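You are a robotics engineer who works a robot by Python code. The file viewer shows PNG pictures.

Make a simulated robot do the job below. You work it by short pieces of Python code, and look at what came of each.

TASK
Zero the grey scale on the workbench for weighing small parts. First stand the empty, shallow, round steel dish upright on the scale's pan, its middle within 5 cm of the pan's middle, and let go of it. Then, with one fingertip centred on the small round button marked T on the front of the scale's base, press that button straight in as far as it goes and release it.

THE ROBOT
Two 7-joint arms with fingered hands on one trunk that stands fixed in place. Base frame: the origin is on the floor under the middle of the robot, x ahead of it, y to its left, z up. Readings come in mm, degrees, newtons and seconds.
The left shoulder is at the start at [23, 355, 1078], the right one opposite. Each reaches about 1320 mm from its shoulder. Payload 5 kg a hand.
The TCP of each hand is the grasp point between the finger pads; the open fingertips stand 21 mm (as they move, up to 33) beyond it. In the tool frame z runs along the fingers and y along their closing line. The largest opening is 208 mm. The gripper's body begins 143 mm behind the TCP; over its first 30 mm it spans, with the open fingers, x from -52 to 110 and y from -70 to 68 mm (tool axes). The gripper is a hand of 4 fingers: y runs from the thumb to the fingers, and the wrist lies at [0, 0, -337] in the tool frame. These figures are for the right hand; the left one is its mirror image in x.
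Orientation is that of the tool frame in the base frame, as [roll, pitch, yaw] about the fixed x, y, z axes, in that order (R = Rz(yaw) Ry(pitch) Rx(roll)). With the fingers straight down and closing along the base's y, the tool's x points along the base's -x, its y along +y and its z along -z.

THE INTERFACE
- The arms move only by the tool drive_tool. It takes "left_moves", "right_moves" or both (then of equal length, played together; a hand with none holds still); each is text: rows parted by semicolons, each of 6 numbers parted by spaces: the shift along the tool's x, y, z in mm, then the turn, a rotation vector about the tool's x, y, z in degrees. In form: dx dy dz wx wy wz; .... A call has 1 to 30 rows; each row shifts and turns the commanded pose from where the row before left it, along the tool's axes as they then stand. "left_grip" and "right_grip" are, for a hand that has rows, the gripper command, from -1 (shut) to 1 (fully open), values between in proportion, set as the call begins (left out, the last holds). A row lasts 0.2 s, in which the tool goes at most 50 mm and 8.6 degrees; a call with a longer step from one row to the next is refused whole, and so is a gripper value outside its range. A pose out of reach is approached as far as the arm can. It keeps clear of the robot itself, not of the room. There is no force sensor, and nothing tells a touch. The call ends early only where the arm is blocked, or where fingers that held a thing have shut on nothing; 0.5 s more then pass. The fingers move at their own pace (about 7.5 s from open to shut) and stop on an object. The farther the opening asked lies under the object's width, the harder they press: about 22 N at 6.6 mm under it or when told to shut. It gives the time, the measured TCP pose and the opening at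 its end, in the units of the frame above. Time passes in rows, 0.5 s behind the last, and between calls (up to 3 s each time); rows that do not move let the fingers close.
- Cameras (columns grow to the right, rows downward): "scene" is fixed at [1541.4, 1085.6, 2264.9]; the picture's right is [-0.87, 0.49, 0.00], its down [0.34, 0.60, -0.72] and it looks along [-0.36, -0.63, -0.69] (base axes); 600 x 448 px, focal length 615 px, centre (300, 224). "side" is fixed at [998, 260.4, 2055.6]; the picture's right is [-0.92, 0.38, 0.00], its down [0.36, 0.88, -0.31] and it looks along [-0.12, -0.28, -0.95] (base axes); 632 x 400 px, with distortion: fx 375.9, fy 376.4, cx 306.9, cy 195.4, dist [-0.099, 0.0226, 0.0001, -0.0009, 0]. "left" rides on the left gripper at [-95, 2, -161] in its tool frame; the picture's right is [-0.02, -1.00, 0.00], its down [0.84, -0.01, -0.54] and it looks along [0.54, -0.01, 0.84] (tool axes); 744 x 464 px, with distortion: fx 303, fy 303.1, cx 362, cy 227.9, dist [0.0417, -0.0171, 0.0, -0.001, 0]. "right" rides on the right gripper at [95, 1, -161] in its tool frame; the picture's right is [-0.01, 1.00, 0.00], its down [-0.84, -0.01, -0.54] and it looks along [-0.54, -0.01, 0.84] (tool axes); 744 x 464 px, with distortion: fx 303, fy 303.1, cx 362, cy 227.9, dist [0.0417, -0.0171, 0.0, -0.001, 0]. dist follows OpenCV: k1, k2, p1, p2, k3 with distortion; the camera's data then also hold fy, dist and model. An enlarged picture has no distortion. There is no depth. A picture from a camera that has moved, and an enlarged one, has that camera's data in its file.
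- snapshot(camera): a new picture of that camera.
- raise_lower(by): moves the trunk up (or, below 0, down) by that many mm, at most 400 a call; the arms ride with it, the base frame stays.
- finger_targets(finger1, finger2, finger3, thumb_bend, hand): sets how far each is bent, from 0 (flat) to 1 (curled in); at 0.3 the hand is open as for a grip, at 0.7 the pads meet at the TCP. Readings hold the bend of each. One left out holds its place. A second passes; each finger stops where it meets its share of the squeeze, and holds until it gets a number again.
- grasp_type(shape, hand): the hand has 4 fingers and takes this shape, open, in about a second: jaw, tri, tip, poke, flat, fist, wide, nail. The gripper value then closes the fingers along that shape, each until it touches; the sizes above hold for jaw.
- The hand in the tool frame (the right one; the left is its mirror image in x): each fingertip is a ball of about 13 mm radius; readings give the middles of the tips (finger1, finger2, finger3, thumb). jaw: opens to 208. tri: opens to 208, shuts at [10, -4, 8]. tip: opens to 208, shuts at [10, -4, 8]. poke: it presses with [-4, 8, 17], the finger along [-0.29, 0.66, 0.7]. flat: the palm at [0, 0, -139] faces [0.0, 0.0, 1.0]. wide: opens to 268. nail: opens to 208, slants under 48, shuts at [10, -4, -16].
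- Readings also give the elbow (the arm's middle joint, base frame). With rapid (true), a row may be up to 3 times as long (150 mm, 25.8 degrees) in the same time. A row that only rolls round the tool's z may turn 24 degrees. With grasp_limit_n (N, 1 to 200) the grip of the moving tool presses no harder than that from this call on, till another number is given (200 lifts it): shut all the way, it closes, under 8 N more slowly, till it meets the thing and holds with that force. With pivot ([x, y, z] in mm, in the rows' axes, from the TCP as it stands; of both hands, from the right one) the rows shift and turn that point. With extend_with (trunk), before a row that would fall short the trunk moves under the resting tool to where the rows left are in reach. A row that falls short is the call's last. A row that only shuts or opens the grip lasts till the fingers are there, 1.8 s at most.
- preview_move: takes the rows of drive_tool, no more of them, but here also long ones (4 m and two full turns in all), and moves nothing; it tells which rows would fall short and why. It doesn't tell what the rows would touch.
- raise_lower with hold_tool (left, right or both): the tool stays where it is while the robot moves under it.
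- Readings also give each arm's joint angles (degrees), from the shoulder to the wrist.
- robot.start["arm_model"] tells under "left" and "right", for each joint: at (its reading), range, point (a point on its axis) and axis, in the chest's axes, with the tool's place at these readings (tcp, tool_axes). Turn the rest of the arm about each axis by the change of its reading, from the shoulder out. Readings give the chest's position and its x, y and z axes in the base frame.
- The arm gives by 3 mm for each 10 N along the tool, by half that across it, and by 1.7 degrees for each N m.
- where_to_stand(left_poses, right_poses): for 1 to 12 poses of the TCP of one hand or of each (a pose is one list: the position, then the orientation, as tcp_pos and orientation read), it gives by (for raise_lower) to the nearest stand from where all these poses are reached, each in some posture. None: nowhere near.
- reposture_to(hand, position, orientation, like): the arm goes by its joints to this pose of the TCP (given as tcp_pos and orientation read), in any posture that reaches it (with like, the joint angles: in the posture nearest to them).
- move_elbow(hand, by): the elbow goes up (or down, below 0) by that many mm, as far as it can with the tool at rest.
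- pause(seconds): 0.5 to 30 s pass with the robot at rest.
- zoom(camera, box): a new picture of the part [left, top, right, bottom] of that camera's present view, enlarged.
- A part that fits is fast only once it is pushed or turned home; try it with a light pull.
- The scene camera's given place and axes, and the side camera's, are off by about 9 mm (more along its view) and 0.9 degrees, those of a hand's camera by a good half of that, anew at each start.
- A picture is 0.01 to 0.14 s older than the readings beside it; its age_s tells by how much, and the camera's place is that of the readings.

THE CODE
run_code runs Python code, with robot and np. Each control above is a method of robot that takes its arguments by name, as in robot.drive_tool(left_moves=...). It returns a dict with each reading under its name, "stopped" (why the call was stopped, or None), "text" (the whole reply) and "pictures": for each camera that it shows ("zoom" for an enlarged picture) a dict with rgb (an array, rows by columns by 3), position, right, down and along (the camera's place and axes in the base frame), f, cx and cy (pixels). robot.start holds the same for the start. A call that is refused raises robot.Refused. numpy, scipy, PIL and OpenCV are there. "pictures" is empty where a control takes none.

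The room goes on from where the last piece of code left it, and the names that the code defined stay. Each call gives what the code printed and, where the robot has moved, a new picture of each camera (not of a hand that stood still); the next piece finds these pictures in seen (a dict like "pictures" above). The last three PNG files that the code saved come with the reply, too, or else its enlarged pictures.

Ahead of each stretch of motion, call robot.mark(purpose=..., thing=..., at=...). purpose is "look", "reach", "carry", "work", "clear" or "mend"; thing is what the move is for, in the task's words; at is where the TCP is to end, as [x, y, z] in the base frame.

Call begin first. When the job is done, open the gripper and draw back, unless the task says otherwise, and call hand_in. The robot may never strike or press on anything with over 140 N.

Request:
begin()

```text
The code runs in /workdir/runs/start0.
time: 0.0
left_tcp_pos: [656.8, 154.0, 1229.3]
left_orientation: [180.0, 0.0, 171.8]
left_gripper_width: 208.1
left_shape: jaw
left_bend: [0.3, 0.3, 0.3, 0.3]
left_fingertips: [[-29.2, 117.1, 8.8], [28.9, 117.1, 8.4], [28.9, -116.8, 7.6], [-29.1, -116.9, 7.7]]
left_joint angles: [130.3, 21.4, -93.5, 74.5, -56.2, 109.7, -40.2]
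left_elbow: [402.0, 505.6, 1387.5]
right_tcp_pos: [398.9, -244.0, 1204.4]
right_orientation: [180.0, 0.0, 171.7]
right_gripper_width: 208.1
right_shape: jaw
right_bend: [0.3, 0.3, 0.3, 0.3]
right_fingertips: [[29.4, 116.0, 8.9], [-29.1, 115.8, 8.7], [-28.7, -116.2, 9.3], [29.0, -118.0, 8.3]]
right_joint angles: [146.0, 42.5, -95.4, 112.6, -39.4, 103.2, 172.5]
right_elbow: [252.5, -668.7, 1404.8]
trunk travel left (down, up): [-456.0, 165.0]
chest position: [2.9, -0.2, 1077.8]
chest axes: [[0.9999, 0.0, -0.0111], [0.0, 1.0, 0.0], [0.0111, 0.0, 0.9999]]
at 0 s; pictures: scene, right, left, side
```

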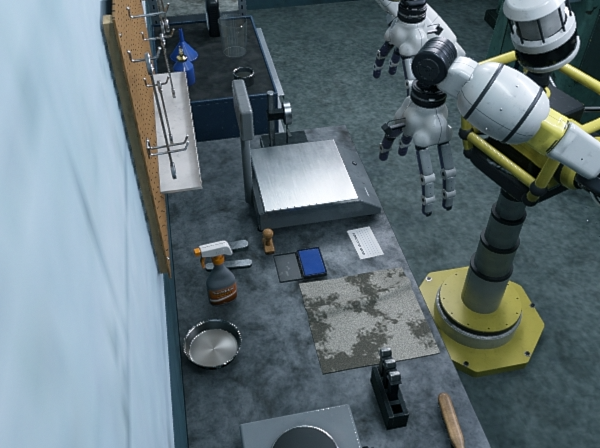

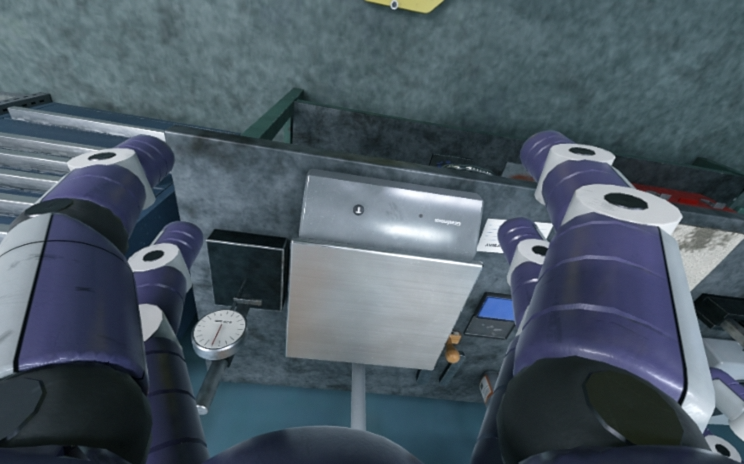

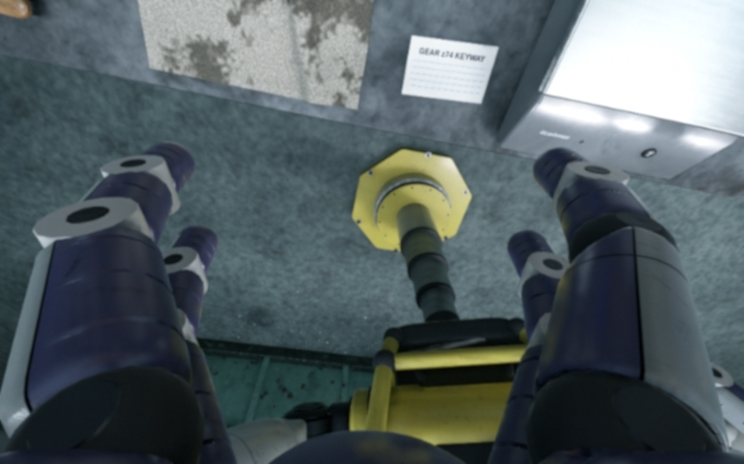

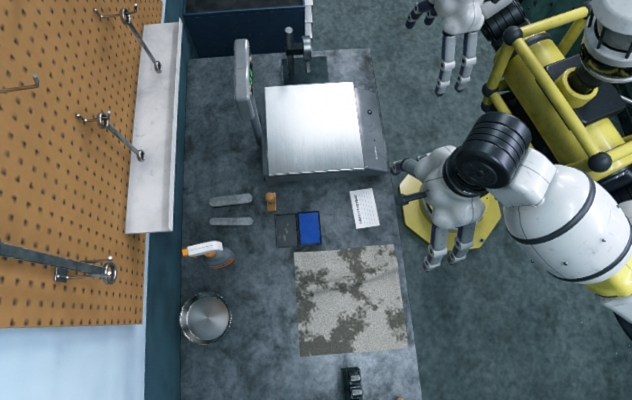

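```python
import numpy as np, cv2, json
from PIL import Image
S=robot.start
print({k:v for k,v in S.items() if k not in('pictures','text')})
for c,p in S['pictures'].items():
    print(c,{k:v for k,v in p.items() if k!='rgb'})
z1=robot.zoom(camera='scene',box=[162,294,262,394])
z2=robot.zoom(camera='side',box=[166,278,246,358])
z3=robot.zoom(camera='right',box=[280,150,500,290])
for z in (z1,z2,z3):
    p=z['pictures']['zoom'];print(p['rgb'].shape,{k:v for k,v in p.items() if k!='rgb'})
```

```text
{'stopped': None, 'time': 0.0, 'left_tcp_pos': [656.8, 154.0, 1229.3], 'left_orientation': [180.0, 0.0, 171.8], 'left_gripper_width': 208.1, 'left_shape': 'jaw', 'left_bend': [0.3, 0.3, 0.3, 0.3], 'left_fingertips': [[-29.2, 117.1, 8.8], [28.9, 117.1, 8.4], [28.9, -116.8, 7.6], [-29.1, -116.9, 7.7]], 'left_joint angles': [130.3, 21.4, -93.5, 74.5, -56.2, 109.7, -40.2], 'left_elbow': [402.0, 505.6, 1387.5], 'right_tcp_pos': [398.9, -244.0, 1204.4], 'right_orientation': [180.0, 0.0, 171.7], 'right_gripper_width': 208.1, 'right_shape': 'jaw', 'right_bend': [0.3, 0.3, 0.3, 0.3], 'right_fingertips': [[29.4, 116.0, 8.9], [-29.1, 115.8, 8.7], [-28.7, -116.2, 9.3], [29.0, -118.0, 8.3]], 'right_joint angles': [146.0, 42.5, -95.4, 112.6, -39.4, 103.2, 172.5], 'right_elbow': [252.5, -668.7, 1404.8], 'trunk travel left (down, up)': [-456.0, 165.0], 'chest position': [2.9, -0.2, 1077.8], 'chest axes': [[0.9999, 0.0, -0.0111], [0.0, 1.0, 0.0], [0.0111, 0.0, 0.9999]], 'arm_model': {'left': {'at': [130.3, 21.44, -93.51, 74.54, -56.24, 109.68, -40.21], 'range': [[-66.0, 170.0], [-23.0, 147.0], [-147.0, 147.0], [2.0, 144.0], [-164.0, 164.0], [-115.0, 115.0], [-172.0, 172.0]], 'point': [[20.0, 268.6, 0.0], [20.0, 355.3, 0.0], [128.6, 411.2, 92.0], [393.6, 507.1, 313.8], [490.5, 409.2, 385.1], [649.1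, 154.0, 494.8], [649.7, 154.0, 439.8]], 'axis': [[0.0, -1.0, 0.0], [-0.6468, 0.0, 0.7627], [-0.7099, -0.3655, -0.602], [0.6285, 0.0571, -0.7758], [-0.4957, 0.798, -0.3429], [0.8476, 0.5306, 0.0094], [-0.0114, 0.0006, 0.9999]], 'slides': [False, False, False, False, False, False, False], 'tcp': [652.9, 153.8, 157.7], 'tool_axes': [[-0.9898, 0.142, -0.0114], [0.142, 0.9899, 0.0011], [0.0114, -0.0006, -0.9999]]}, 'right': {'at': [146.05, 42.52, -95.43, 112.57, -39.39, 103.23, 172.46], 'range': [[-66.0, 170.0], [-23.0, 147.0], [-147.0, 147.0], [2.0, 144.0], [-164.0, 164.0], [-115.0, 115.0], [-172.0, 172.0]], 'point': [[20.0, -268.6, 0.0], [20.0, -355.3, 0.0], [83.0, -458.6, 93.5], [246.7, -672.5, 330.3], [306.7, -544.1, 393.4], [390.3, -244.4, 467.6], [390.9, -244.4, 412.6]], 'axis': [[0.0, -1.0, 0.0], [0.8295, 0.0, -0.5585], [0.4116, -0.6758, 0.6114], [-0.79, 0.0698, 0.6091], [0.2615, 0.937, 0.2318], [-0.9625, 0.2712, -0.0105], [0.011, 0.0001, -0.9999]], 'slides': [False, False, False, False, False, False, False], 'tcp': [394.0, -244.4, 130.4], 'tool_axes': [[-0.9897, 0.1426, -0.0108], [0.1426, 0.9898, 0.0016], [0.011, 0.0001, -0.9999]]}}}
scene {'position': array([1541.4, 1085.6, 2264.9]), 'right': array([-0.8699,  0.4932,  0.    ]), 'down': array([ 0.3424,  0.6038, -0.7199]), 'along': array([-0.3551, -0.6262, -0.6941]), 'f': 615.4, 'cx': 300.0, 'cy': 224.0, 'age_s': 0.026}
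right {'position': array([ 306.7, -229.6, 1364.4]), 'right': array([ 1.583e-01,  9.874e-01, -3.000e-04]), 'down': array([ 0.8318, -0.1333,  0.5389]), 'along': array([ 0.5321, -0.0855, -0.8424]), 'f': 303.0, 'cx': 362.0, 'cy': 227.9, 'fy': 303.1, 'dist': array([ 0.0417, -0.0171,  0.    , -0.001 ,  0.    ]), 'model': 'radial', 'age_s': 0.022}
left {'position': array([ 751.8,  142.2, 1387.8]), 'right': array([-0.1287, -0.9917,  0.0011]), 'down': array([-0.8361,  0.109 ,  0.5377]), 'along': array([-0.5334,  0.0682, -0.8431]), 'f': 303.0, 'cx': 362.0, 'cy': 227.9, 'fy': 303.1, 'dist': array([ 0.0417, -0.0171,  0.    , -0.001 ,  0.    ]), 'model': 'radial', 'age_s': 0.03}
side {'position': array([ 998. ,  260.4, 2055.6]), 'right': array([-0.9247,  0.3808,  0.    ]), 'down': array([ 0.3624,  0.8801, -0.3067]), 'along': array([-0.1168, -0.2836, -0.9518]), 'f': 375.9, 'cx': 306.9, 'cy': 195.4, 'fy': 376.4, 'dist': array([-0.099 ,  0.0226,  0.0001, -0.0009,  0.    ]), 'model': 'radial', 'age_s': 0.05}
(448, 600, 3) {'position': array([1541.4, 1085.6, 2264.9]), 'right': array([-0.8699,  0.4932,  0.    ]), 'down': array([ 0.3424,  0.6038, -0.7199]), 'along': array([-0.3551, -0.6262, -0.6941]), 'f': 2757.1, 'cx': 694.2, 'cy': -313.6, 'age_s': 0.026}
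(396, 632, 3) {'position': array([ 998. ,  260.4, 2055.6]), 'right': array([-0.9247,  0.3808,  0.    ]), 'down': array([ 0.3624,  0.8801, -0.3067]), 'along': array([-0.1168, -0.2836, -0.9518]), 'f': 1760.9, 'cx': 799.7, 'cy': -389.1, 'age_s': 0.05}
(462, 744, 3) {'position': array([ 306.7, -229.6, 1364.4]), 'right': array([ 1.583e-01,  9.874e-01, -3.000e-04]), 'down': array([ 0.8318, -0.1333,  0.5389]), 'along': array([ 0.5321, -0.0855, -0.8424]), 'f': 1001.9, 'cx': 280.3, 'cy': 256.8, 'age_s': 0.022}
at 0 s; pictures: 002_zoom.png, 003_zoom.png, 004_zoom.png
```

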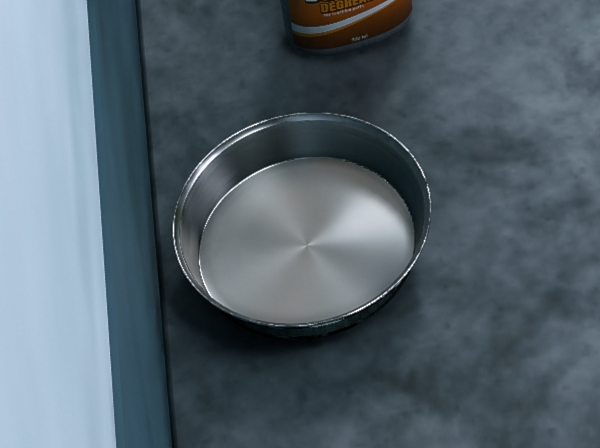

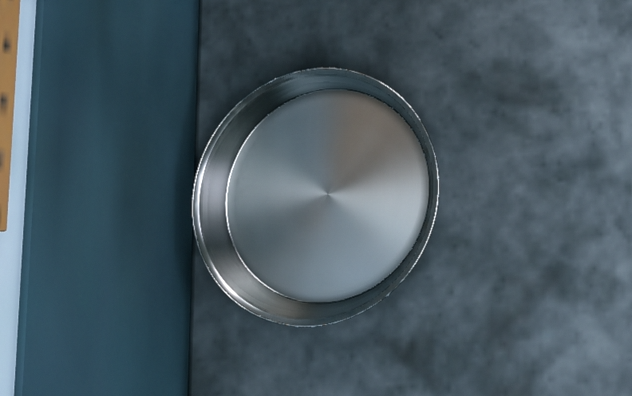

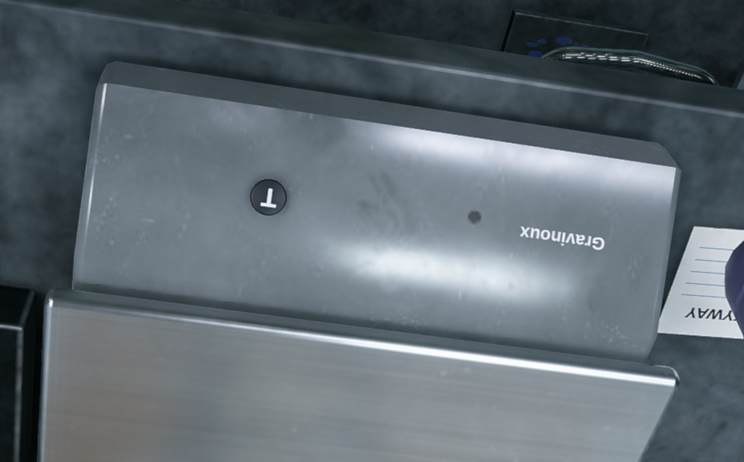

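```python
Z={}
Z['dish_scene']=z1['pictures']['zoom'];Z['dish_side']=z2['pictures']['zoom'];Z['front_right']=z3['pictures']['zoom']
Z['scale_scene']=robot.zoom(camera='scene',box=[220,110,400,245])['pictures']['zoom']
Z['scale_side']=robot.zoom(camera='side',box=[225,65,410,185])['pictures']['zoom']
Z['scale_left']=robot.zoom(camera='left',box=[480,40,744,205])['pictures']['zoom']
for k,p in Z.items(): print(k,p['rgb'].shape,p['f'],p['cx'],p['cy'])
```

```text
dish_scene (448, 600, 3) 2757.1 694.2 -313.6
dish_side (396, 632, 3) 1760.9 799.7 -389.1
front_right (462, 744, 3) 1001.9 280.3 256.8
scale_scene (448, 600, 3) 2042.3 266.8 378.3
scale_side (396, 632, 3) 1214.4 280.3 429.2
scale_left (462, 744, 3) 859.8 -328.1 525.4
at 0 s; pictures: 005_zoom.png, 006_zoom.png, 007_zoom.png
```

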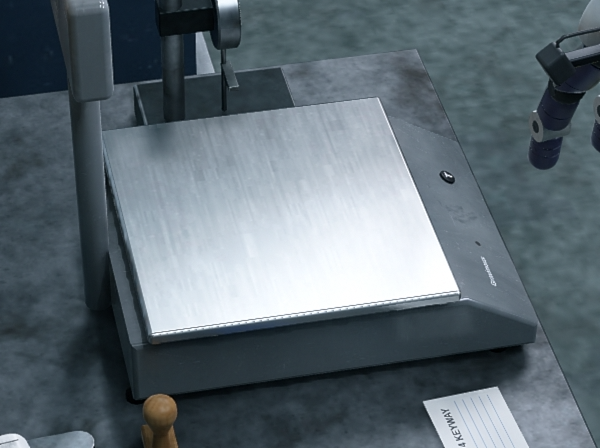

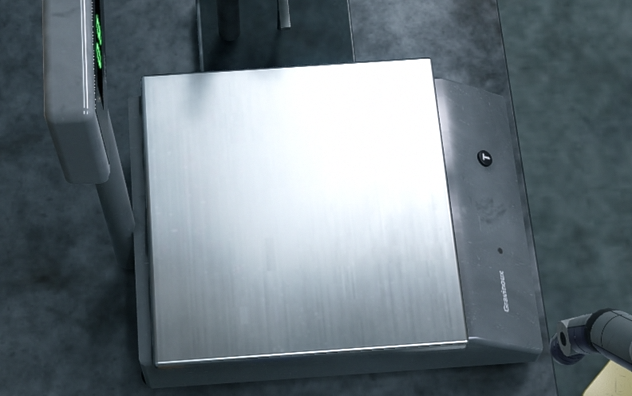

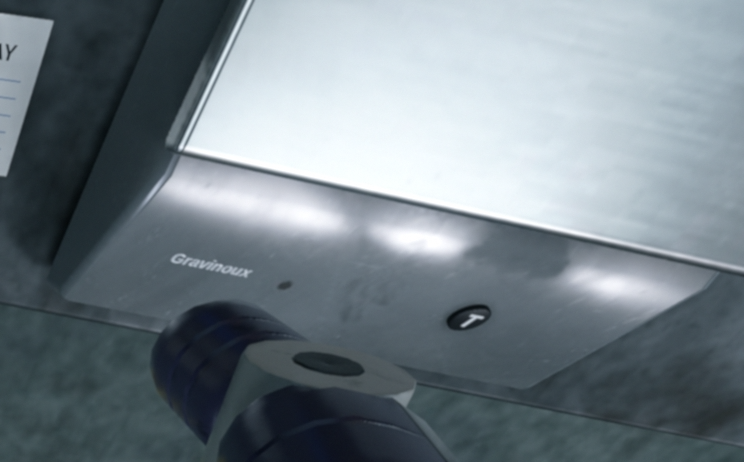

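```python
from scipy.spatial.transform import Rotation as Rot
from scipy.optimize import least_squares
def ray(p,uv):
    f=p['f'];fy=p.get('fy',f)
    if 'dist' in p and p['dist'] is not None:
        K=np.array([[f,0,p['cx']],[0,fy,p['cy']],[0,0,1]])
        x,y=cv2.undistortPoints(np.array([[uv]],float),K,np.array(p['dist']))[0,0]
    else:
        x,y=(uv[0]-p['cx'])/f,(uv[1]-p['cy'])/fy
    d=x*np.array(p['right'])+y*np.array(p['down'])+np.array(p['along'])
    return np.array(p['position'],float),d/np.linalg.norm(d)
def proj(p,X):
    X=np.atleast_2d(np.array(X,float))
    R=np.array([p['right'],p['down'],p['along']]);c=(X-p['position'])@R.T
    f=p['f'];fy=p.get('fy',f)
    K=np.array([[f,0,p['cx']],[0,fy,p['cy']],[0,0,1]])
    d=np.array(p['dist']) if p.get('dist') is not None else np.zeros(5)
    return cv2.projectPoints(c,np.zeros(3),np.zeros(3),K,d)[0][:,0]
def tri(obs):
    A=np.zeros((3,3));b=np.zeros(3);rs=[ray(p,uv) for p,uv in obs]
    for o,d in rs:
        M=np.eye(3)-np.outer(d,d);A+=M;b+=M@o
    X=np.linalg.solve(A,b)
    return X,[round(float(np.linalg.norm(np.cross(X-o,d))),1) for o,d in rs]
def onz(p,uv,z):
    o,d=ray(p,uv);return o+d*(z-o[2])/d[2]
np.set_printoptions(precision=1,suppress=True)
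P0=S['pictures']
print('T',tri([(Z['front_right'],(268,197)),(Z['scale_scene'],(447.5,176)),(Z['scale_side'],(485.5,158)),(Z['scale_left'],(471,319))]))
print('T hands',tri([(Z['front_right'],(268,197)),(Z['scale_left'],(471,319))]))
print('dot',tri([(Z['front_right'],(474.5,217)),(Z['scale_scene'],(478,243)),(Z['scale_side'],(500,250.5)),(Z['scale_left'],(284,286))]))
print('dish c',tri([(Z['dish_scene'],(307,243)),(Z['dish_side'],(328,195))]))
print('pan FL',tri([(Z['front_right'],(677,374)),(Z['scale_scene'],(460,293)),(Z['scale_side'],(467,341)),(Z['scale_left'],(182,151))]))
print('pan FR',tri([(Z['front_right'],(49,299)),(Z['scale_scene'],(379,97)),(Z['scale_side'],(430,58))]))
print('pan BL',tri([(P0['right'],(434,369)),(Z['scale_scene'],(151,335)),(Z['scale_side'],(156,363))]))
print('pan BR',tri([(P0['right'],(286,357)),(Z['scale_scene'],(103,131)),(Z['scale_side'],(143,76))]))
Z['T_right']=robot.zoom(camera='right',box=[330,190,392,229])['pictures']['zoom']
Z['mid_scene']=robot.zoom(camera='scene',box=[170,200,450,410])['pictures']['zoom']
Z['mid_side']=robot.zoom(camera='side',box=[140,175,440,365])['pictures']['zoom']
```

```text
T (array([ 545.1, -273.5,  934.3]), [1.9, 10.6, 6.0, 6.5])
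T hands (array([ 541.3, -271.8,  933.7]), [2.5, 2.5])
dot (array([ 575.2, -172.3,  929.7]), [2.1, 10.2, 5.7, 7.3])
dish c (array([1274.3,  156.8,  903.5]), [2.0, 2.0])
pan FL (array([660.6, -82.1, 969.6]), [2.6, 9.4, 5.8, 5.7])
pan FR (array([ 565. , -384.7,  972. ]), [3.9, 8.5, 5.6])
pan BL (array([ 947. , -174.2,  971. ]), [5.2, 8.3, 5.0])
pan BR (array([ 848.4, -477.2,  972.7]), [2.5, 6.5, 5.4])
at 0 s; pictures: 008_zoom.png, 009_zoom.png, 010_zoom.png
```

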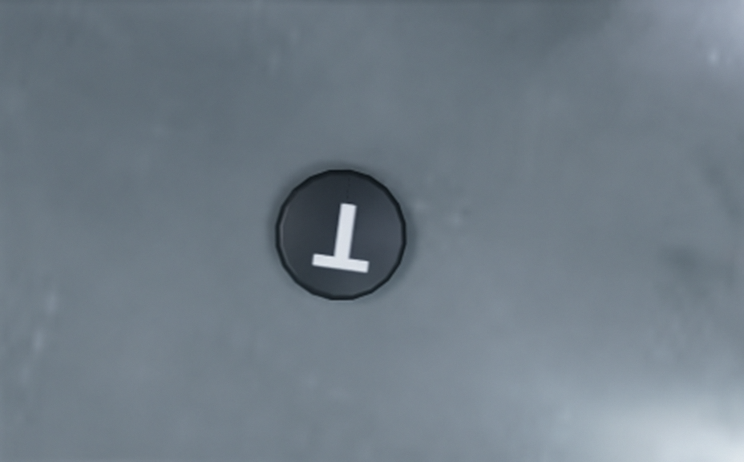

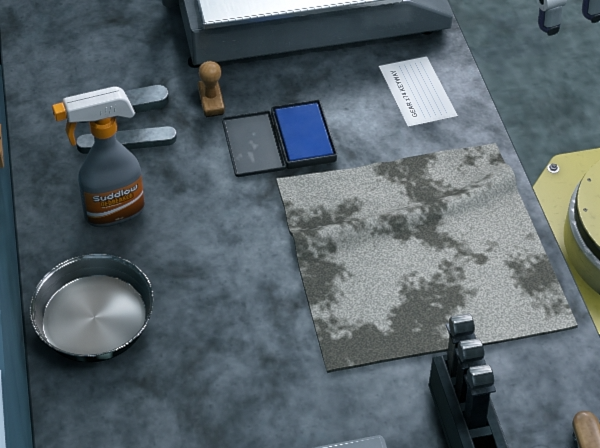

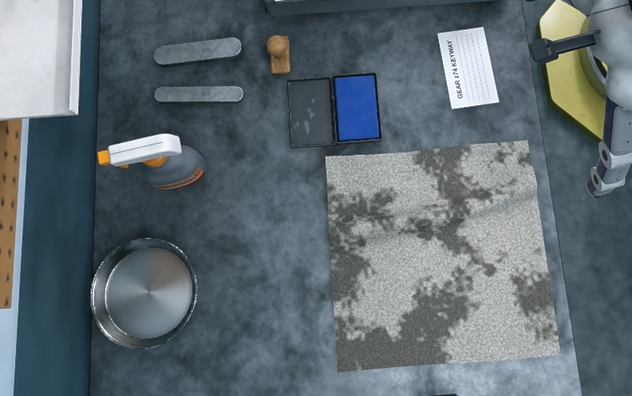

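```python
Z['card_left']=robot.zoom(camera='left',box=[330,10,530,135])['pictures']['zoom']
Z['cloth_left']=robot.zoom(camera='left',box=[110,0,390,175])['pictures']['zoom']
Z['pan_right']=robot.zoom(camera='right',box=[250,210,550,400])['pictures']['zoom']
```

```text
at 0 s; pictures: 011_zoom.png, 012_zoom.png, 013_zoom.png
```

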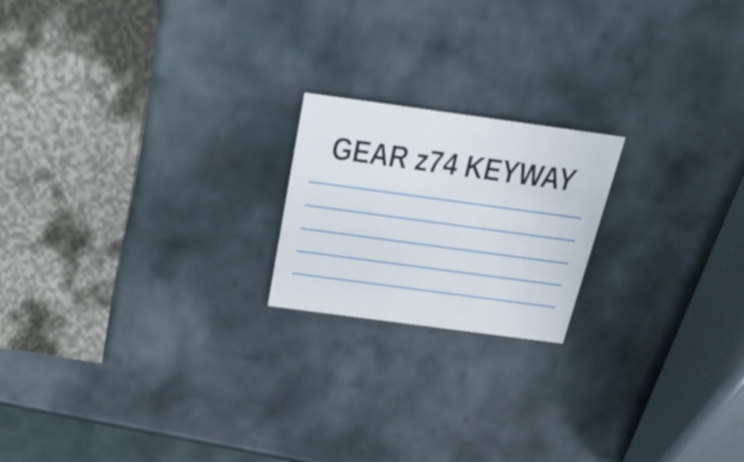

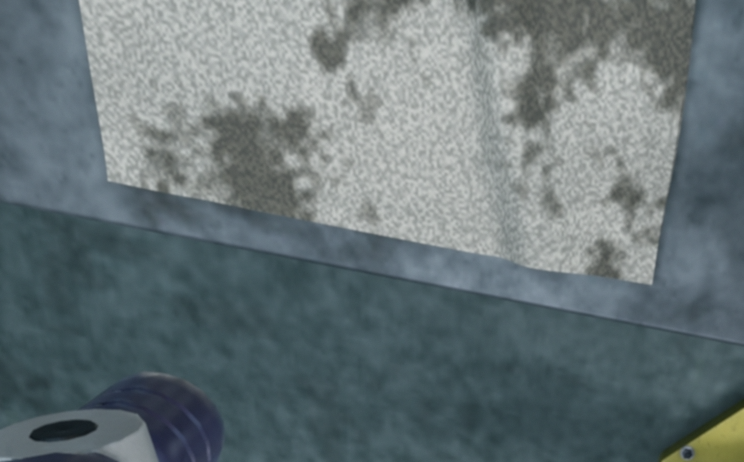

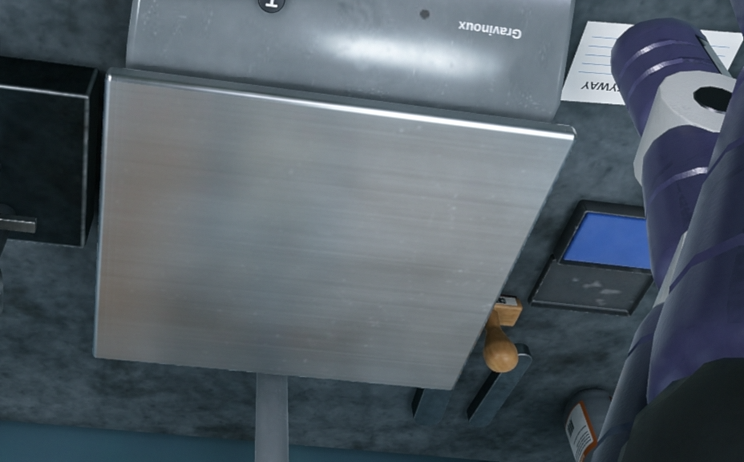

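```python
def camof(k): return k.split('_')[-1]
OBS={
'T':[('front_right',(268,197)),('scale_scene',(447.5,176)),('scale_side',(485.5,158)),('scale_left',(471,319))],
'dot':[('front_right',(474.5,217)),('scale_scene',(478,243)),('scale_side',(500,250.5)),('scale_left',(284,286))],
'FL':[('front_right',(677,376)),('scale_scene',(460,293)),('scale_side',(467,341)),('scale_left',(182,151))],
'FR':[('front_right',(48,300)),('scale_scene',(379,97)),('scale_side',(430,58))],
'BL':[('pan_right',(453,389)),('scale_scene',(151,335)),('scale_side',(156,363))],
'BR':[('pan_right',(95,358)),('scale_scene',(103,131)),('scale_side',(143,76))],
'c1':[('card_left',(304,92.5)),('mid_scene',(409,126)),('mid_side',(451.5,108.5))],
'c2':[('card_left',(625.5,136.5)),('mid_scene',(379,65)),('mid_side',(438,32.5)),('pan_right',(560.5,100)),('scale_scene',(422.5,401))],
'c3':[('card_left',(563,344)),('mid_scene',(426.5,56)),('mid_side',(484,27)),('pan_right',(587,21)),('scale_scene',(497.5,386.5))],
'c4':[('card_left',(268,306)),('mid_scene',(457.5,116)),('mid_side',(499,102))],
'k1':[('cloth_left',(107,181)),('mid_scene',(577,326)),('mid_side',(560,354))],
'k2':[('cloth_left',(654,284.5)),('mid_scene',(497,143.5)),('mid_side',(528,140))],
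'ink1':[('pan_right',(586.5,212)),('mid_scene',(317.5,103.5)),('mid_side',(373.5,75.5))],
'ink2':[('pan_right',(563,260)),('mid_scene',(275,109)),('mid_side',(335,78))],
}
cams=['scene','side','left','right'];sig={'scene':(9,0.9),'side':(9,0.9),'left':(5,0.5),'right':(5,0.5)}
def corr(p,c6):
    # correction in camera axes
    q=dict(p);R=np.array([p['right'],p['down'],p['along']]).T
    q['position']=np.array(p['position'])+R@c6[:3]
    R2=R@Rot.from_rotvec(np.radians(c6[3:])).as_matrix()
    q['right'],q['down'],q['along']=R2.T
    return q
def ba(OBS,flat=(('c1','c2','c3','c4'),('FL','FR','BL','BR')),extra=None):
    names=list(OBS)
    x0=np.r_[np.zeros(24),np.concatenate([tri([(Z[k],uv) for k,uv in OBS[n]])[0] for n in names])]
    def res(x):
        C={c:x[6*i:6*i+6] for i,c in enumerate(cams)};X={n:x[24+3*i:27+3*i] for i,n in enumerate(names)}
        r=[]
        for c in cams: r+=list(C[c][:3]/sig[c][0]*np.array([1.5,1.5,1]))+list(C[c][3:]/sig[c][1]*1.5)
        for n in names:
            for k,uv in OBS[n]:
                q=corr(Z[k],C[camof(k)]);r+=list((proj(q,X[n])[0]-uv)/(1.0*max(1,q['f']/2000)))
        for g in flat:
            zz=np.array([X[n][2] for n in g]);r+=list((zz-zz.mean())/0.5)
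        if extra: r+=extra(C,X)
        return np.array(r)
    s=least_squares(res,x0)
    x=s.x;cov=np.linalg.inv(s.jac.T@s.jac)
    C={c:x[6*i:6*i+6] for i,c in enumerate(cams)};X={n:x[24+3*i:27+3*i] for i,n in enumerate(names)}
    print('cost',s.cost,len(s.fun)-len(x))
    for c in cams: print(c,np.round(C[c],2).tolist())
    for i,n in enumerate(names): print(n,X[n],np.sqrt(np.diag(cov))[24+3*i:27+3*i])
    return C,X
OBS['dish']=[('dish_scene',(307,243)),('dish_side',(328,195))]
C,X=ba(OBS)
def cz(k): return corr(Z[k],C[camof(k)])
```

```text
cost 15.122626733731034 65
scene [-0.66, 1.77, -3.63, -0.21, 0.31, 0.12]
side [3.69, -2.28, 6.84, 0.06, 0.09, 0.04]
left [0.01, -1.05, 0.19, 0.18, 0.05, -0.01]
right [0.04, 0.77, -2.52, 0.25, 0.5, 0.23]
T [ 542.9 -269.3  933. ] [3.  3.  4.1]
dot [ 573.1 -167.9  928.3] [2.9 2.8 4. ]
FL [659.  -77.7 970.5] [2.8 2.6 3.8]
FR [ 560.7 -379.2  970.5] [3.1 3.4 3.9]
BL [ 942.1 -170.3  970.4] [3.2 3.1 3.9]
BR [ 842.6 -471.6  970.7] [3.4 3.9 3.9]
c1 [740.8  71.2 870.4] [3.  2.7 4.2]
c2 [710.  -53.2 870.5] [2.9 2.8 4.2]
c3 [635.3 -35.  870.2] [2.9 2.7 4.2]
c4 [666.5  89.4 870.3] [2.9 2.7 4.2]
k1 [747.8 459.8 871.2] [3.2 3.3 4.4]
k2 [652.4 160.9 870.6] [3.  2.8 4.8]
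ink1 [836.2 -26.4 878.7] [3.1 3.  4.4]
ink2 [895.5 -45.6 880.4] [3.2 3.1 4.5]
dish [1269.3  153.1  881.9] [4.2 3.5 4.4]
at 0 s; pictures: none, as the robot has not moved
```

```python
rim={'dish_scene':[(173,230),(178,200),(200,162),(240,132),(290,115),(330,112.5),(370,122),(405,147),(425,180),(431,208),(425,243),(400,282),(355,312),(290,327),(245,320),(205,296),(182,266)],
'dish_side':[(192,210),(199,165),(222,123),(265,85),(325,68),(375,78),(415,113),(435,155),(438,185),(430,230),(400,280),(350,316),(300,326),(250,314),(215,282),(196,240)]}
flo={'dish_scene':[(199,258),(205,225),(235,187),(275,164),(320,157),(360,166),(395,192),(414,235),(210,292)],
'dish_side':[(227,208),(233,167),(255,127),(290,99),(335,89),(380,100),(413,133),(429,185),(420,230),(385,279),(320,302),(270,288),(238,252)]}
def fitc(pts,x0):
    def res(x):
        r=[]
        for k,l in pts.items():
            for uv in l:
                q=onz(cz(k),uv,x[2]);r.append(np.hypot(*(q[:2]-x[:2]))-x[3])
        return r
    s=least_squares(res,x0);return s.x,np.std(s.fun)
print('rim',fitc(rim,[1270,153,915,80]));print('floor',fitc(flo,[1270,153,880,65]))
for k in rim:
    for z in (905,915,925):
        Q=np.array([onz(cz(k),uv,z) for uv in rim[k]])
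        s=least_squares(lambda x:np.hypot(*(Q[:,:2]-x[:2]).T)-x[2],[1270,150,80]);print(k,z,s.x,np.std(s.fun))
pan=(X['FL']+X['FR']+X['BL']+X['BR'])/4;print('pan',pan)
u=(X['BL']+X['BR']-X['FL']-X['FR']);u/=np.linalg.norm(u);print(np.degrees(np.arctan2(u[1],u[0])))
print('nozzle',tri([(cz('mid_scene'),(53,112)),(cz('mid_side'),(98,158))]))
print('spray back',tri([(cz('mid_scene'),(122,90)),(cz('mid_side'),(172,143))]))
print('stamp',tri([(cz('mid_scene'),(210,72)),(cz('mid_side'),(277,46))]))
sc=corr(P0['scene'],C['scene']);sd=corr(P0['side'],C['side'])
print('shelf corner',tri([(sc,(201,188)),(sd,(172,231))]))
print('shelf corner back',tri([(sc,(162,192)),(sd,(128,232))]))
print('shelf far',tri([(sc,(185,72)),(sd,(181,21))]))
print('display top near',tri([(sc,(245,113)),(sd,(241,97))]))
print('display top far',tri([(sc,(238,81)),(sd,(241,40))]))
print('bench back edge',onz(cz('dish_side'),(200,10),870),onz(cz('dish_side'),(190,390),870),onz(cz('dish_scene'),(138,10),870),onz(cz('dish_scene'),(175,440),870))
print('bench front edge',onz(cz('mid_side'),(522,0),870),onz(cz('mid_side'),(580,390),870))
print('pegboard corner',tri([(sc,(168,273)),(sd,(143,323))]))
robot.zoom(camera='scene',box=[60,0,360,300]);robot.zoom(camera='side',box=[0,150,300,400]);
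```

```text
rim (array([1269.6,  152.4,  909.2,   75.4]), np.float64(0.6153139908204258))
floor (array([1269.7,  152. ,  879.2,   63.6]), np.float64(0.42572610784485865))
dish_scene 905 [1268.3  149.8   75.8] 0.4313597646022565
dish_scene 915 [1270.4  156.7   75.2] 0.4281906674212494
dish_scene 925 [1272.4  163.6   74.7] 0.42502157024026127
dish_side 905 [1271.   151.7   75.5] 0.5270103112253065
dish_side 915 [1268.5  152.7   74.8] 0.5224067462595178
dish_side 925 [1266.1  153.6   74.2] 0.5178031812936782
pan [ 751.1 -274.7  970.5]
-18.131220469631323
nozzle (array([1231.4,   -9. , 1085.4]), [0.2, 0.2])
spray back (array([1140.6,    7.4, 1090.9]), [4.1, 4.1])
stamp (array([ 963.5, -114. ,  930.4]), [0.3, 0.3])
shelf corner (array([1188.2,   -3.8, 1293.6]), [1.2, 1.2])
shelf corner back (array([1275.6,  -36.5, 1294.3]), [0.5, 0.5])
shelf far (array([1017.9, -526. , 1294.9]), [0.8, 0.8])
display top near (array([ 947.7, -257.9, 1280.2]), [0.3, 0.3])
display top far (array([ 893.9, -414.1, 1285. ]), [0.2, 0.2])
bench back edge [1314.4   10.   870. ] [1385.4  228.5  870. ] [1288.4  -74.   870. ] [1386.5  229.5  870. ]
bench front edge [555.  -53.2 870. ] [744.  513.1 870. ]
pegboard corner (array([1335.8,  135.7, 1203.1]), [5.8, 5.8])
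at 0 s; pictures: 014_zoom.png, 015_zoom.png
```

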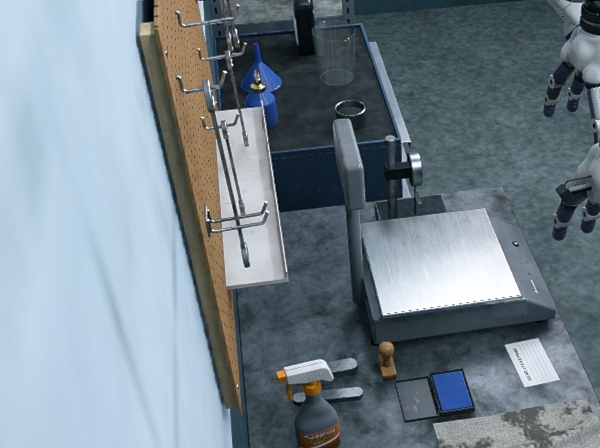

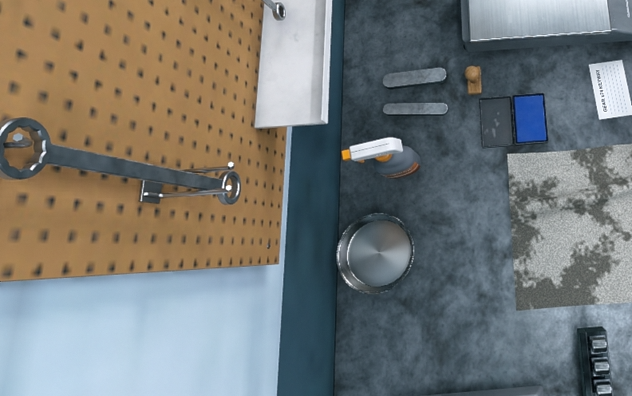

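```python
ang=np.radians(-18.1);U=np.array([np.cos(ang),np.sin(ang),0]);V=np.array([-np.sin(ang),np.cos(ang),0]);W=np.array([0,0,1.])
B=np.array([U,V,W])
def eul(R): return Rot.from_matrix(R).as_euler('xyz',degrees=True)
def mat(e): return Rot.from_euler('xyz',e,degrees=True).as_matrix()
def Rtool(yaw,tilt,flip=False):
    # fingers down, leaning ahead by tilt along heading yaw; tool x points back (or ahead if flip)
    R=Rot.from_euler('z',yaw,degrees=True).as_matrix()@Rot.from_euler('y',-tilt,degrees=True).as_matrix()@np.diag([-1.,1,-1])
    if flip: R=R@np.diag([-1.,-1,1])
    return R
dish=np.array([1269.6,152.3,895.])
for yaw in (-18,):
  for flip in (False,True):
    for tilt in (0,10,20,30,40,50,60,70):
        r=robot.where_to_stand(left_poses=[list(map(float,np.r_[dish,eul(Rtool(yaw,tilt,flip))]))])
        print(yaw,flip,tilt,r['text'][:300])
print('hook',tri([(sc,(187,146)),(sd,(108,269))]),tri([(sc,(149,153)),(sd,(60,274))]))
```

```text
-18 False 0 by: None
-18 False 10 by: None
-18 False 20 by: None
-18 False 30 by: None
-18 False 40 by: None
-18 False 50 by: None
-18 False 60 by: None
-18 False 70 by: -300.0
-18 True 0 by: None
-18 True 10 by: None
-18 True 20 by: None
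-18 True 30 by: None
-18 True 40 by: None
-18 True 50 by: None
-18 True 60 by: None
-18 True 70 by: -300.0
hook (array([1238.5,   89.5, 1501.2]), [2.6, 2.6]) (array([1313. ,   68. , 1497.4]), [2.6, 2.6])
at 0 s; pictures: scene, side
```

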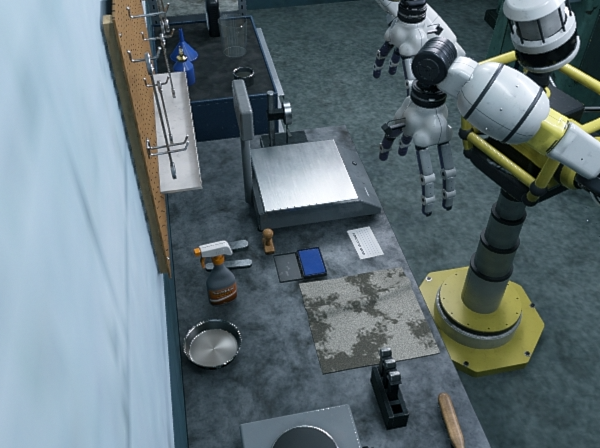

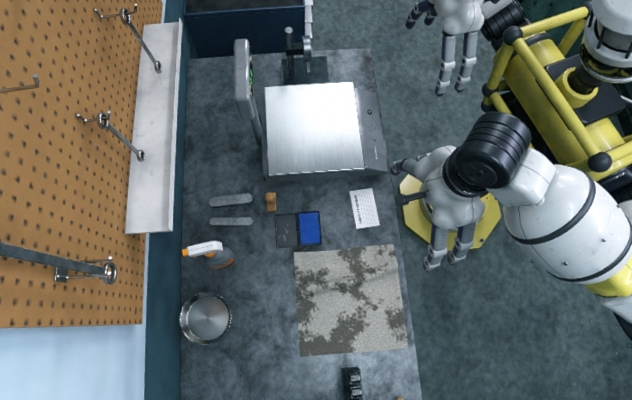

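```python
AM=S['arm_model']
def fk(hand,q,chest_p=None,chest_R=None):
    m=AM[hand];R=np.eye(3);t=np.zeros(3);pts=[]
    for i in range(7):
        p=np.array(m['point'][i]);a=np.array(m['axis'][i]);a=a/np.linalg.norm(a)
        pts.append(R@p+t)
        Ri=Rot.from_rotvec(a*np.radians(q[i]-m['at'][i])).as_matrix()
        t=R@(p-Ri@p)+t;R=R@Ri
    cp=np.array(S['chest position']) if chest_p is None else np.array(chest_p)
    cR=np.array(S['chest axes']).T if chest_R is None else np.array(chest_R).T
    return cp+cR@(R@np.array(m['tcp'])+t),cR@R@np.array(m['tool_axes']).T,[cp+cR@p for p in pts]
p,R,pts=fk('left',S['left_joint angles']);print(p,eul(R),pts)
for q4 in (2,5,10,15,20,30,40):
    q=list(S['left_joint angles']);q[3]=q4;p,R,pts=fk('left',q);print(q4,np.linalg.norm(pts[5]-pts[1]))
for yaw in (-10,):
    h=np.array([np.cos(np.radians(yaw)),np.sin(np.radians(yaw)),0])
    for back,z in ((0,905),(20,905),(70,900),(80,905)):
        out=[]
        for tilt in (30,40,45,50,55,60,65,70,75,80,90):
            r=robot.where_to_stand(left_poses=[list(map(float,np.r_[(dish-h*back)[:2],z,eul(Rtool(yaw,tilt))]))])
            wr=np.r_[(dish-h*back)[:2],z]-337*Rtool(yaw,tilt)[:,2]
            out.append((tilt,r['by'],int(np.linalg.norm(wr-[23,355,1078]))))
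        print(back,out)
```

```text
[ 657.3  153.2 1228.4] [-180.    -0.   171.8] [array([  22.9,  268.4, 1077.6]), array([  22.9,  355.1, 1077.6]), array([ 132.5,  410.9, 1168.4]), array([ 400. ,  506.6, 1387.3]), array([ 497.7,  408.7, 1457.5]), array([ 657.5,  153.5, 1565.5]), array([ 657.4,  153.4, 1510.5])]
2 981.1992301558072
5 982.3613960962979
10 982.8044643341351
15 981.3797727045675
20 978.0900544009395
30 965.9442856393918
40 946.4600793060306
solution.py:74: UserWarning: Gimbal lock detected. Setting third angle to zero since it is not possible to uniquely determine all angles.
0 [(30, None, 1100), (40, None, 1049), (45, None, 1026), (50, None, 1005), (55, None, 987), (60, None, 971), (65, None, 958), (70, -200.0, 948), (75, -300.0, 941), (80, -300.0, 938), (90, -400.0, 942)]
20 [(30, None, 1081), (40, None, 1029), (45, None, 1006), (50, None, 985), (55, None, 967), (60, None, 951), (65, -100.0, 938), (70, -100.0, 928), (75, -200.0, 921), (80, -300.0, 918), (90, -400.0, 922)]
70 [(30, None, 1030), (40, None, 979), (45, None, 956), (50, None, 935), (55, 0.0, 917), (60, 0.0, 901), (65, 0.0, 888), (70, -100.0, 878), (75, -200.0, 872), (80, -300.0, 869), (90, -400.0, 874)]
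80 [(30, None, 1021), (40, None, 970), (45, None, 946), (50, 0.0, 925), (55, 0.0, 907), (60, 0.0, 891), (65, 0.0, 878), (70, -100.0, 868), (75, -200.0, 861), (80, -300.0, 858), (90, -400.0, 863)]
at 0 s; pictures: scene, side
```

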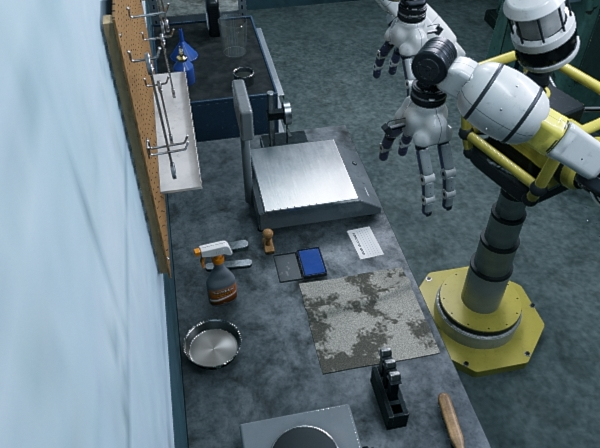

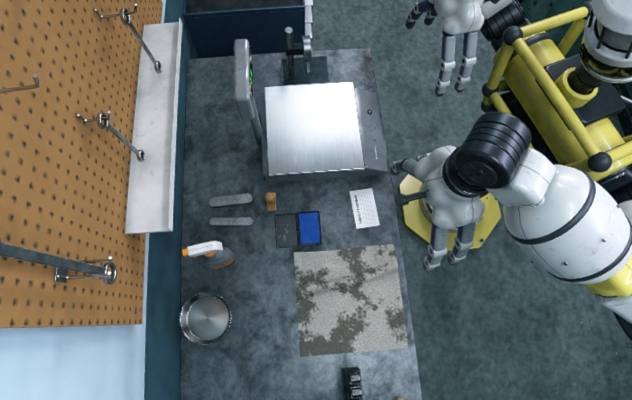

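```python
Z['near_scene']=robot.zoom(camera='scene',box=[172,290,312,395])['pictures']['zoom']
Z['near_side']=robot.zoom(camera='side',box=[166,275,306,365])['pictures']['zoom']
def ortho(p,c,half,z,step=1.0):
    g=np.arange(-half,half,step);xx,yy=np.meshgrid(g,g)
    Q=np.c_[c[0]+xx.ravel(),c[1]+yy.ravel(),np.full(xx.size,z)]
    uv=proj(p,Q).astype(np.float32).reshape(len(g),len(g),2)
    return cv2.remap(cv2.cvtColor(p['rgb'],cv2.COLOR_RGB2GRAY).astype(np.float32),uv[...,0]-.5,uv[...,1]-.5,cv2.INTER_LINEAR)
def bp(a): return cv2.GaussianBlur(a,(0,0),1.2)-cv2.GaussianBlur(a,(0,0),6)
for c in ((1130,195),(1160,260),(1100,130),(1270,275)):
    sc_=[(np.corrcoef(bp(ortho(cz('near_scene'),c,30,z)).ravel(),bp(ortho(cz('near_side'),c,30,z)).ravel())[0,1],z) for z in np.arange(860,890,.5)]
    print(c,max(sc_))
a=robot.zoom(camera='scene',box=[360,90,480,220])['pictures']['zoom']
b=robot.zoom(camera='scene',box=[177,315,247,375])['pictures']['zoom'];Z['dish2_scene']=b
c=robot.zoom(camera='side',box=[385,0,515,105])['pictures']['zoom']
```

```text
(1130, 195) (np.float64(0.979291715580579), np.float64(867.0))
(1160, 260) (np.float64(0.9849871554074575), np.float64(867.0))
(1100, 130) (np.float64(0.9547136066467691), np.float64(867.0))
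(1270, 275) (np.float64(0.8594788306821547), np.float64(868.0))
at 0 s; pictures: 080_zoom.png, 081_zoom.png, 082_zoom.png
```

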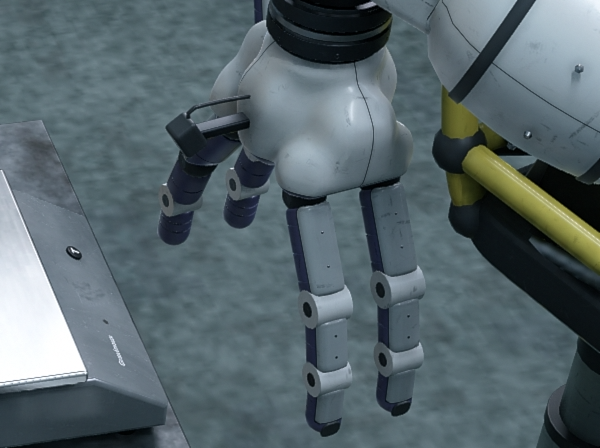

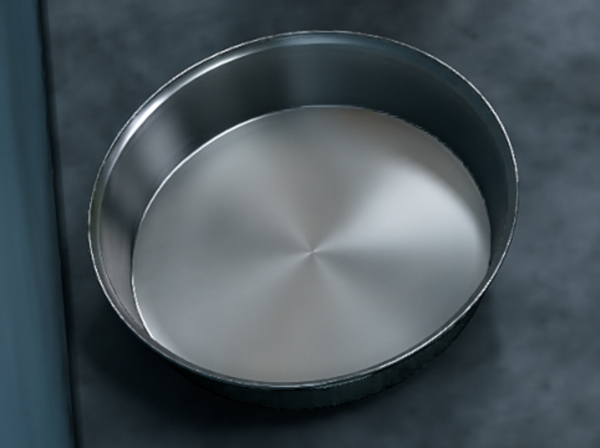

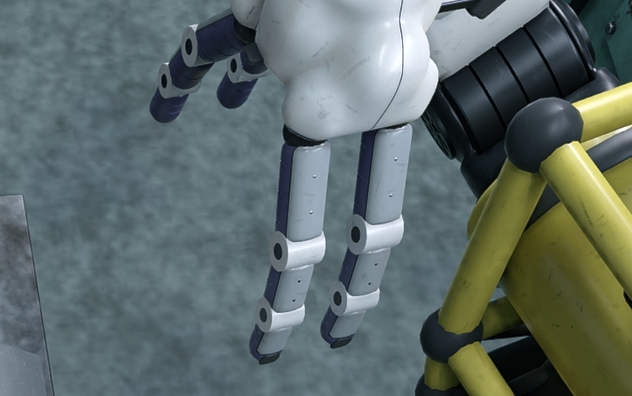

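```python
Z['hand_scene']=a;Z['hand_side']=c
def match(k1,k2,c,half,z,srch=6):
    A=bp(ortho(cz(k1),c,half,z,.5));Bm=bp(ortho(cz(k2),c,half+srch,z,.5))
    r=cv2.matchTemplate(Bm,A,cv2.TM_CCOEFF_NORMED);j,i=np.unravel_index(r.argmax(),r.shape)
    if 0<i<r.shape[1]-1 and 0<j<r.shape[0]-1:
        di=(r[j,i-1]-r[j,i+1])/2/(r[j,i-1]-2*r[j,i]+r[j,i+1]);dj=(r[j-1,i]-r[j+1,i])/2/(r[j-1,i]-2*r[j,i]+r[j+1,i])
    else: return None,0
    d=np.array([i+di,j+dj])*.5-srch
    return proj(cz(k2),[c[0]+d[0],c[1]+d[1],z])[0],r.max()
def inside(k,c,half,z):
    uv=proj(cz(k),[[c[0]+a_,c[1]+b_,z] for a_ in(-half,half) for b_ in (-half,half)]);H,W_=Z[k]['rgb'].shape[:2]
    return (uv>0).all() and (uv[:,0]<W_).all() and (uv[:,1]<H).all()
Z['fr_scene']=robot.zoom(camera='scene',box=[310,200,450,305])['pictures']['zoom']
Z['fr_side']=robot.zoom(camera='side',box=[300,170,440,260])['pictures']['zoom']
tab=[]
for i,(c_,ks) in enumerate([((1130,195),['near_scene','near_side']),((1160,260),['near_scene','near_side']),((1100,130),['near_scene','near_side']),((1260,280),['near_scene','near_side']),
   ((780,20),['fr_scene','fr_side','card_left']),((715,112),['fr_scene','fr_side','card_left']),((780,85),['fr_scene','fr_side','card_left']),((750,-45),['fr_scene','fr_side','card_left'])]):
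    o=[(ks[0],tuple(proj(cz(ks[0]),[*c_,868])[0]))]
    for k in ks[1:]:
        if inside(k,c_,20,868):
            uv,s_=match(ks[0],k,c_,18,868);print(c_,k,round(float(s_),2))
            if s_>.6:o.append((k,tuple(uv)))
    if len(o)>1: OBS['t%d'%i]=o;tab.append('t%d'%i)
C,X=ba(OBS,flat=(('c1','c2','c3','c4'),('FL','FR','BL','BR'),tuple(tab)))
print('rim',fitc(rim,[1270,153,915,80]));print('floor',fitc(flo,[1270,153,880,65]))
rc=fitc(rim,[1270,153,915,80])[0]
for z in (867,870,875,880):
    print(z,[round(float(np.hypot(*(onz(cz('dish2_scene'),uv,z)[:2]-rc[:2]))),1) for uv in ((285,408),(205,390),(400,385),(465,330))])
```

```text
(1130, 195) near_side 0.89
(1160, 260) near_side 0.94
(1100, 130) near_side 0.88
(780, 20) fr_side 0.43
(715, 112) fr_side 0.75
(715, 112) card_left 0.73
(780, 85) fr_side 0.7
(750, -45) fr_side 0.71
cost 15.311390877875262 79
scene [-1.12, 2.03, -3.41, -0.2, 0.32, 0.1]
side [3.91, -2.3, 6.94, 0.06, 0.09, 0.01]
left [-0.05, -0.94, 0.15, 0.18, 0.06, -0.01]
right [-0.01, 0.78, -2.54, 0.25, 0.51, 0.22]
T [ 542.8 -269.3  933.1] [3. 3. 4.]
dot [ 573.1 -167.9  928.4] [2.8 2.8 3.9]
FL [658.9 -77.7 970.6] [2.7 2.6 3.8]
FR [ 560.6 -379.1  970.6] [3.  3.4 3.8]
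BL [ 942.  -170.2  970.5] [3.1 3.1 3.9]
BR [ 842.6 -471.4  970.8] [3.4 3.9 3.9]
c1 [740.7  71.2 870.5] [2.9 2.7 4.2]
c2 [709.9 -53.1 870.6] [2.9 2.8 4.2]
c3 [635.2 -35.  870.3] [2.8 2.7 4.1]
c4 [666.4  89.4 870.4] [2.8 2.7 4.2]
k1 [747.6 459.7 871.4] [3.1 3.3 4.3]
k2 [652.3 160.9 870.8] [2.9 2.7 4.7]
ink1 [836.1 -26.4 878.8] [3.1 3.  4.3]
ink2 [895.4 -45.6 880.5] [3.1 3.  4.4]
dish [1269.1  153.2  881.9] [4.  3.4 4.3]
t0 [1129.7  194.3  867. ] [3.6 3.2 4.1]
t1 [1159.8  259.3  867. ] [3.7 3.3 4.1]
t2 [1099.6  129.3  866.9] [3.5 3.1 4.1]
t5 [714.2 111.  866.9] [2.9 2.7 4.1]
t6 [779.5  84.2 867. ] [3.  2.8 4.1]
t7 [749.2 -45.9 866.9] [3.  2.9 4.1]
rim (array([1269.4,  152.5,  909.2,   75.4]), np.float64(0.5663187241304575))
floor (array([1269.5,  152.1,  879.1,   63.6]), np.float64(0.4183591343464312))
867 [57.1, 60.0, 58.8, 61.1]
870 [59.0, 61.3, 60.6, 62.3]
875 [62.1, 63.6, 63.6, 64.3]
880 [65.2, 65.9, 66.7, 66.4]
at 0 s; pictures: 083_zoom.png, 084_zoom.png
```

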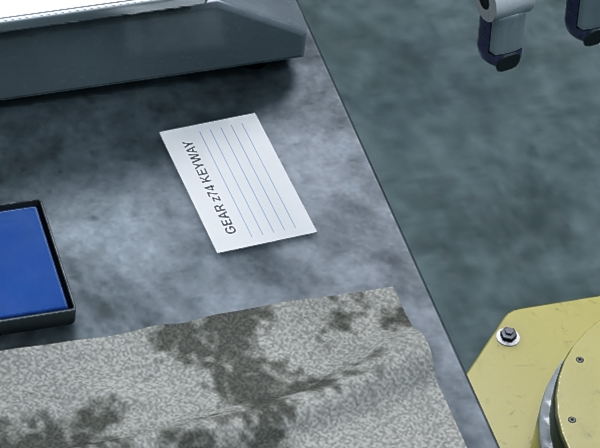

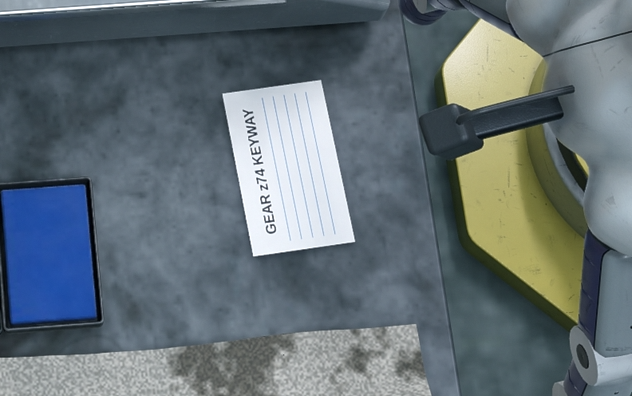

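```python
def totool(p,pos,R):
    q=dict(p);q['position']=R.T@(np.array(p['position'])-pos)
    for k in('right','down','along'):q[k]=R.T@np.array(p[k])
    return q
def onx(p,uv,x):
    o,d=ray(p,uv);return o+d*(x-o[0])/d[0]
Rr=mat(S['right_orientation']);pr=np.array(S['right_tcp_pos']);Rl=mat(S['left_orientation']);pl=np.array(S['left_tcp_pos'])
rt=totool(corr(P0['right'],C['right']),pr,Rr);st=totool(cz('hand_side'),pr,Rr)
print('f1 dip',tri([(rt,(584,151)),(st,(264,316))]));print('f1 pip',tri([(rt,(626,201)),(st,(278,250))]))
print('th dip',tri([(rt,(102,156)),(st,(164,80))]));print('f2 dip',tri([(rt,(541,250)),(st,(337,299))]));print('f3 dip',tri([(rt,(153,255)),(st,(233,68))]))
lt=totool(corr(P0['left'],C['left']),pl,Rl);sct=totool(cz('hand_scene'),pl,Rl)
print('L f1 dip',tri([(lt,(132,163)),(sct,(311,380))]));print('L f1 pip',tri([(lt,(88,214)),(sct,(307,309))]));print('L th dip',tri([(lt,(596,170)),(sct,(164,200))]))
print('L f2 dip',tri([(lt,(175,259)),(sct,(381,359))]));print('L f3 dip',tri([(lt,(552,264)),(sct,(232,184))]))

def rows_from(p0,R0,poses):
    rows=[];p,R=np.array(p0,float),R0
    for p1,R1 in poses:
        d=R.T@(p1-p);w=Rot.from_matrix(R.T@R1).as_rotvec(degrees=True)
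        rows.append(np.r_[d,w]);p,R=p1,R1
    return rows
def txt(rows): return '; '.join(' '.join('%.3f'%v for v in r) for r in rows)
def Rpinch(yaw,tilt):
    # z leans ahead by tilt along heading yaw, tool x points to the right
    return Rtool(yaw,tilt)@Rot.from_euler('z',-90,degrees=True).as_matrix()
print(np.round(Rpinch(-10,45),2).tolist())
D=np.array([1269.4,152.4,0]);yaw=-10;h=np.array([np.cos(np.radians(yaw)),np.sin(np.radians(yaw)),0])
for tilt in (38,41,44,47,50):
    Rg=Rpinch(yaw,tilt);pg=D-h*72+[0,0,897]
    r=robot.preview_move(left_moves=txt(rows_from(pl,Rl,[(pg-Rg[:,2]*120,Rg),(pg,Rg)])))
    print(tilt,np.linalg.norm(pg-337*Rg[:,2]-[23,355,1078]),r['text'])
```

```text
f1 dip (array([  8.7, 107.6,  10.7]), [33.8, 33.8])
f1 pip (array([  6.2,  89.9, -46. ]), [34.5, 34.5])
th dip (array([  14.7, -199. ,   73.6]), [1.1, 1.1])
f2 dip (array([  3.3, 105.9, -31.4]), [12.3, 12.3])
f3 dip (array([  4.4, -99.2, -41.9]), [1.2, 1.2])
L f1 dip (array([-41.3, 110.5, -17.2]), [1.0, 1.0])
L f1 pip (array([-42.7,  91.9, -69.1]), [1.5, 1.5])
L th dip (array([ -46.8, -106.4,  -26.6]), [1.9, 1.9])
L f2 dip (array([ 17.6, 109.1, -16.6]), [1.3, 1.3])
L f3 dip (array([   7.8, -102.4,  -29.7]), [1.3, 1.3])
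[[-0.17, -0.7, 0.7], [-0.98, 0.12, -0.12], [-0.0, -0.71, -0.71]]
38 986.9421892462593 left hand would fall short: row 2 (row 2: the arm is stretched; short by 9.0 mm and 0.0 degrees; no clear posture reaches the last pose from here; it does with the tool turned by [-5.0, -30.0, 0.0] degrees about the base axes; with extend_with the robot looks for a place from which the rows are in reach)
left fingertips at the last pose, as now bent (base frame): [[1118.0, 209.0, 818.0], [1108.0, 151.0, 818.0], [1290.0, 120.0, 962.0], [1300.0, 177.0, 962.0]]
41 972.4703546186398 every row is in reach
left fingertips at the last pose, as now bent (base frame): [[1122.0, 208.0, 814.0], [1112.0, 151.0, 814.0], [1286.0, 120.0, 967.0], [1296.0, 177.0, 967.0]]
44 958.6645452468842 every row is in reach
left fingertips at the last pose, as now bent (base frame): [[1127.0, 207.0, 809.0], [1117.0, 150.0, 809.0], [1283.0, 121.0, 972.0], [1293.0, 178.0, 972.0]]
47 945.5925759215012 every row is in reach
left fingertips at the last pose, as now bent (base frame): [[1131.0, 206.0, 805.0], [1121.0, 149.0, 805.0], [1279.0, 122.0, 976.0], [1289.0, 179.0, 976.0]]
50 933.3218345769211 every row is in reach
left fingertips at the last pose, as now bent (base frame): [[1136.0, 205.0, 802.0], [1126.0, 148.0, 802.0], [1274.0, 122.0, 981.0], [1284.0, 179.0, 981.0]]
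at 0 s; pictures: scene, side
```

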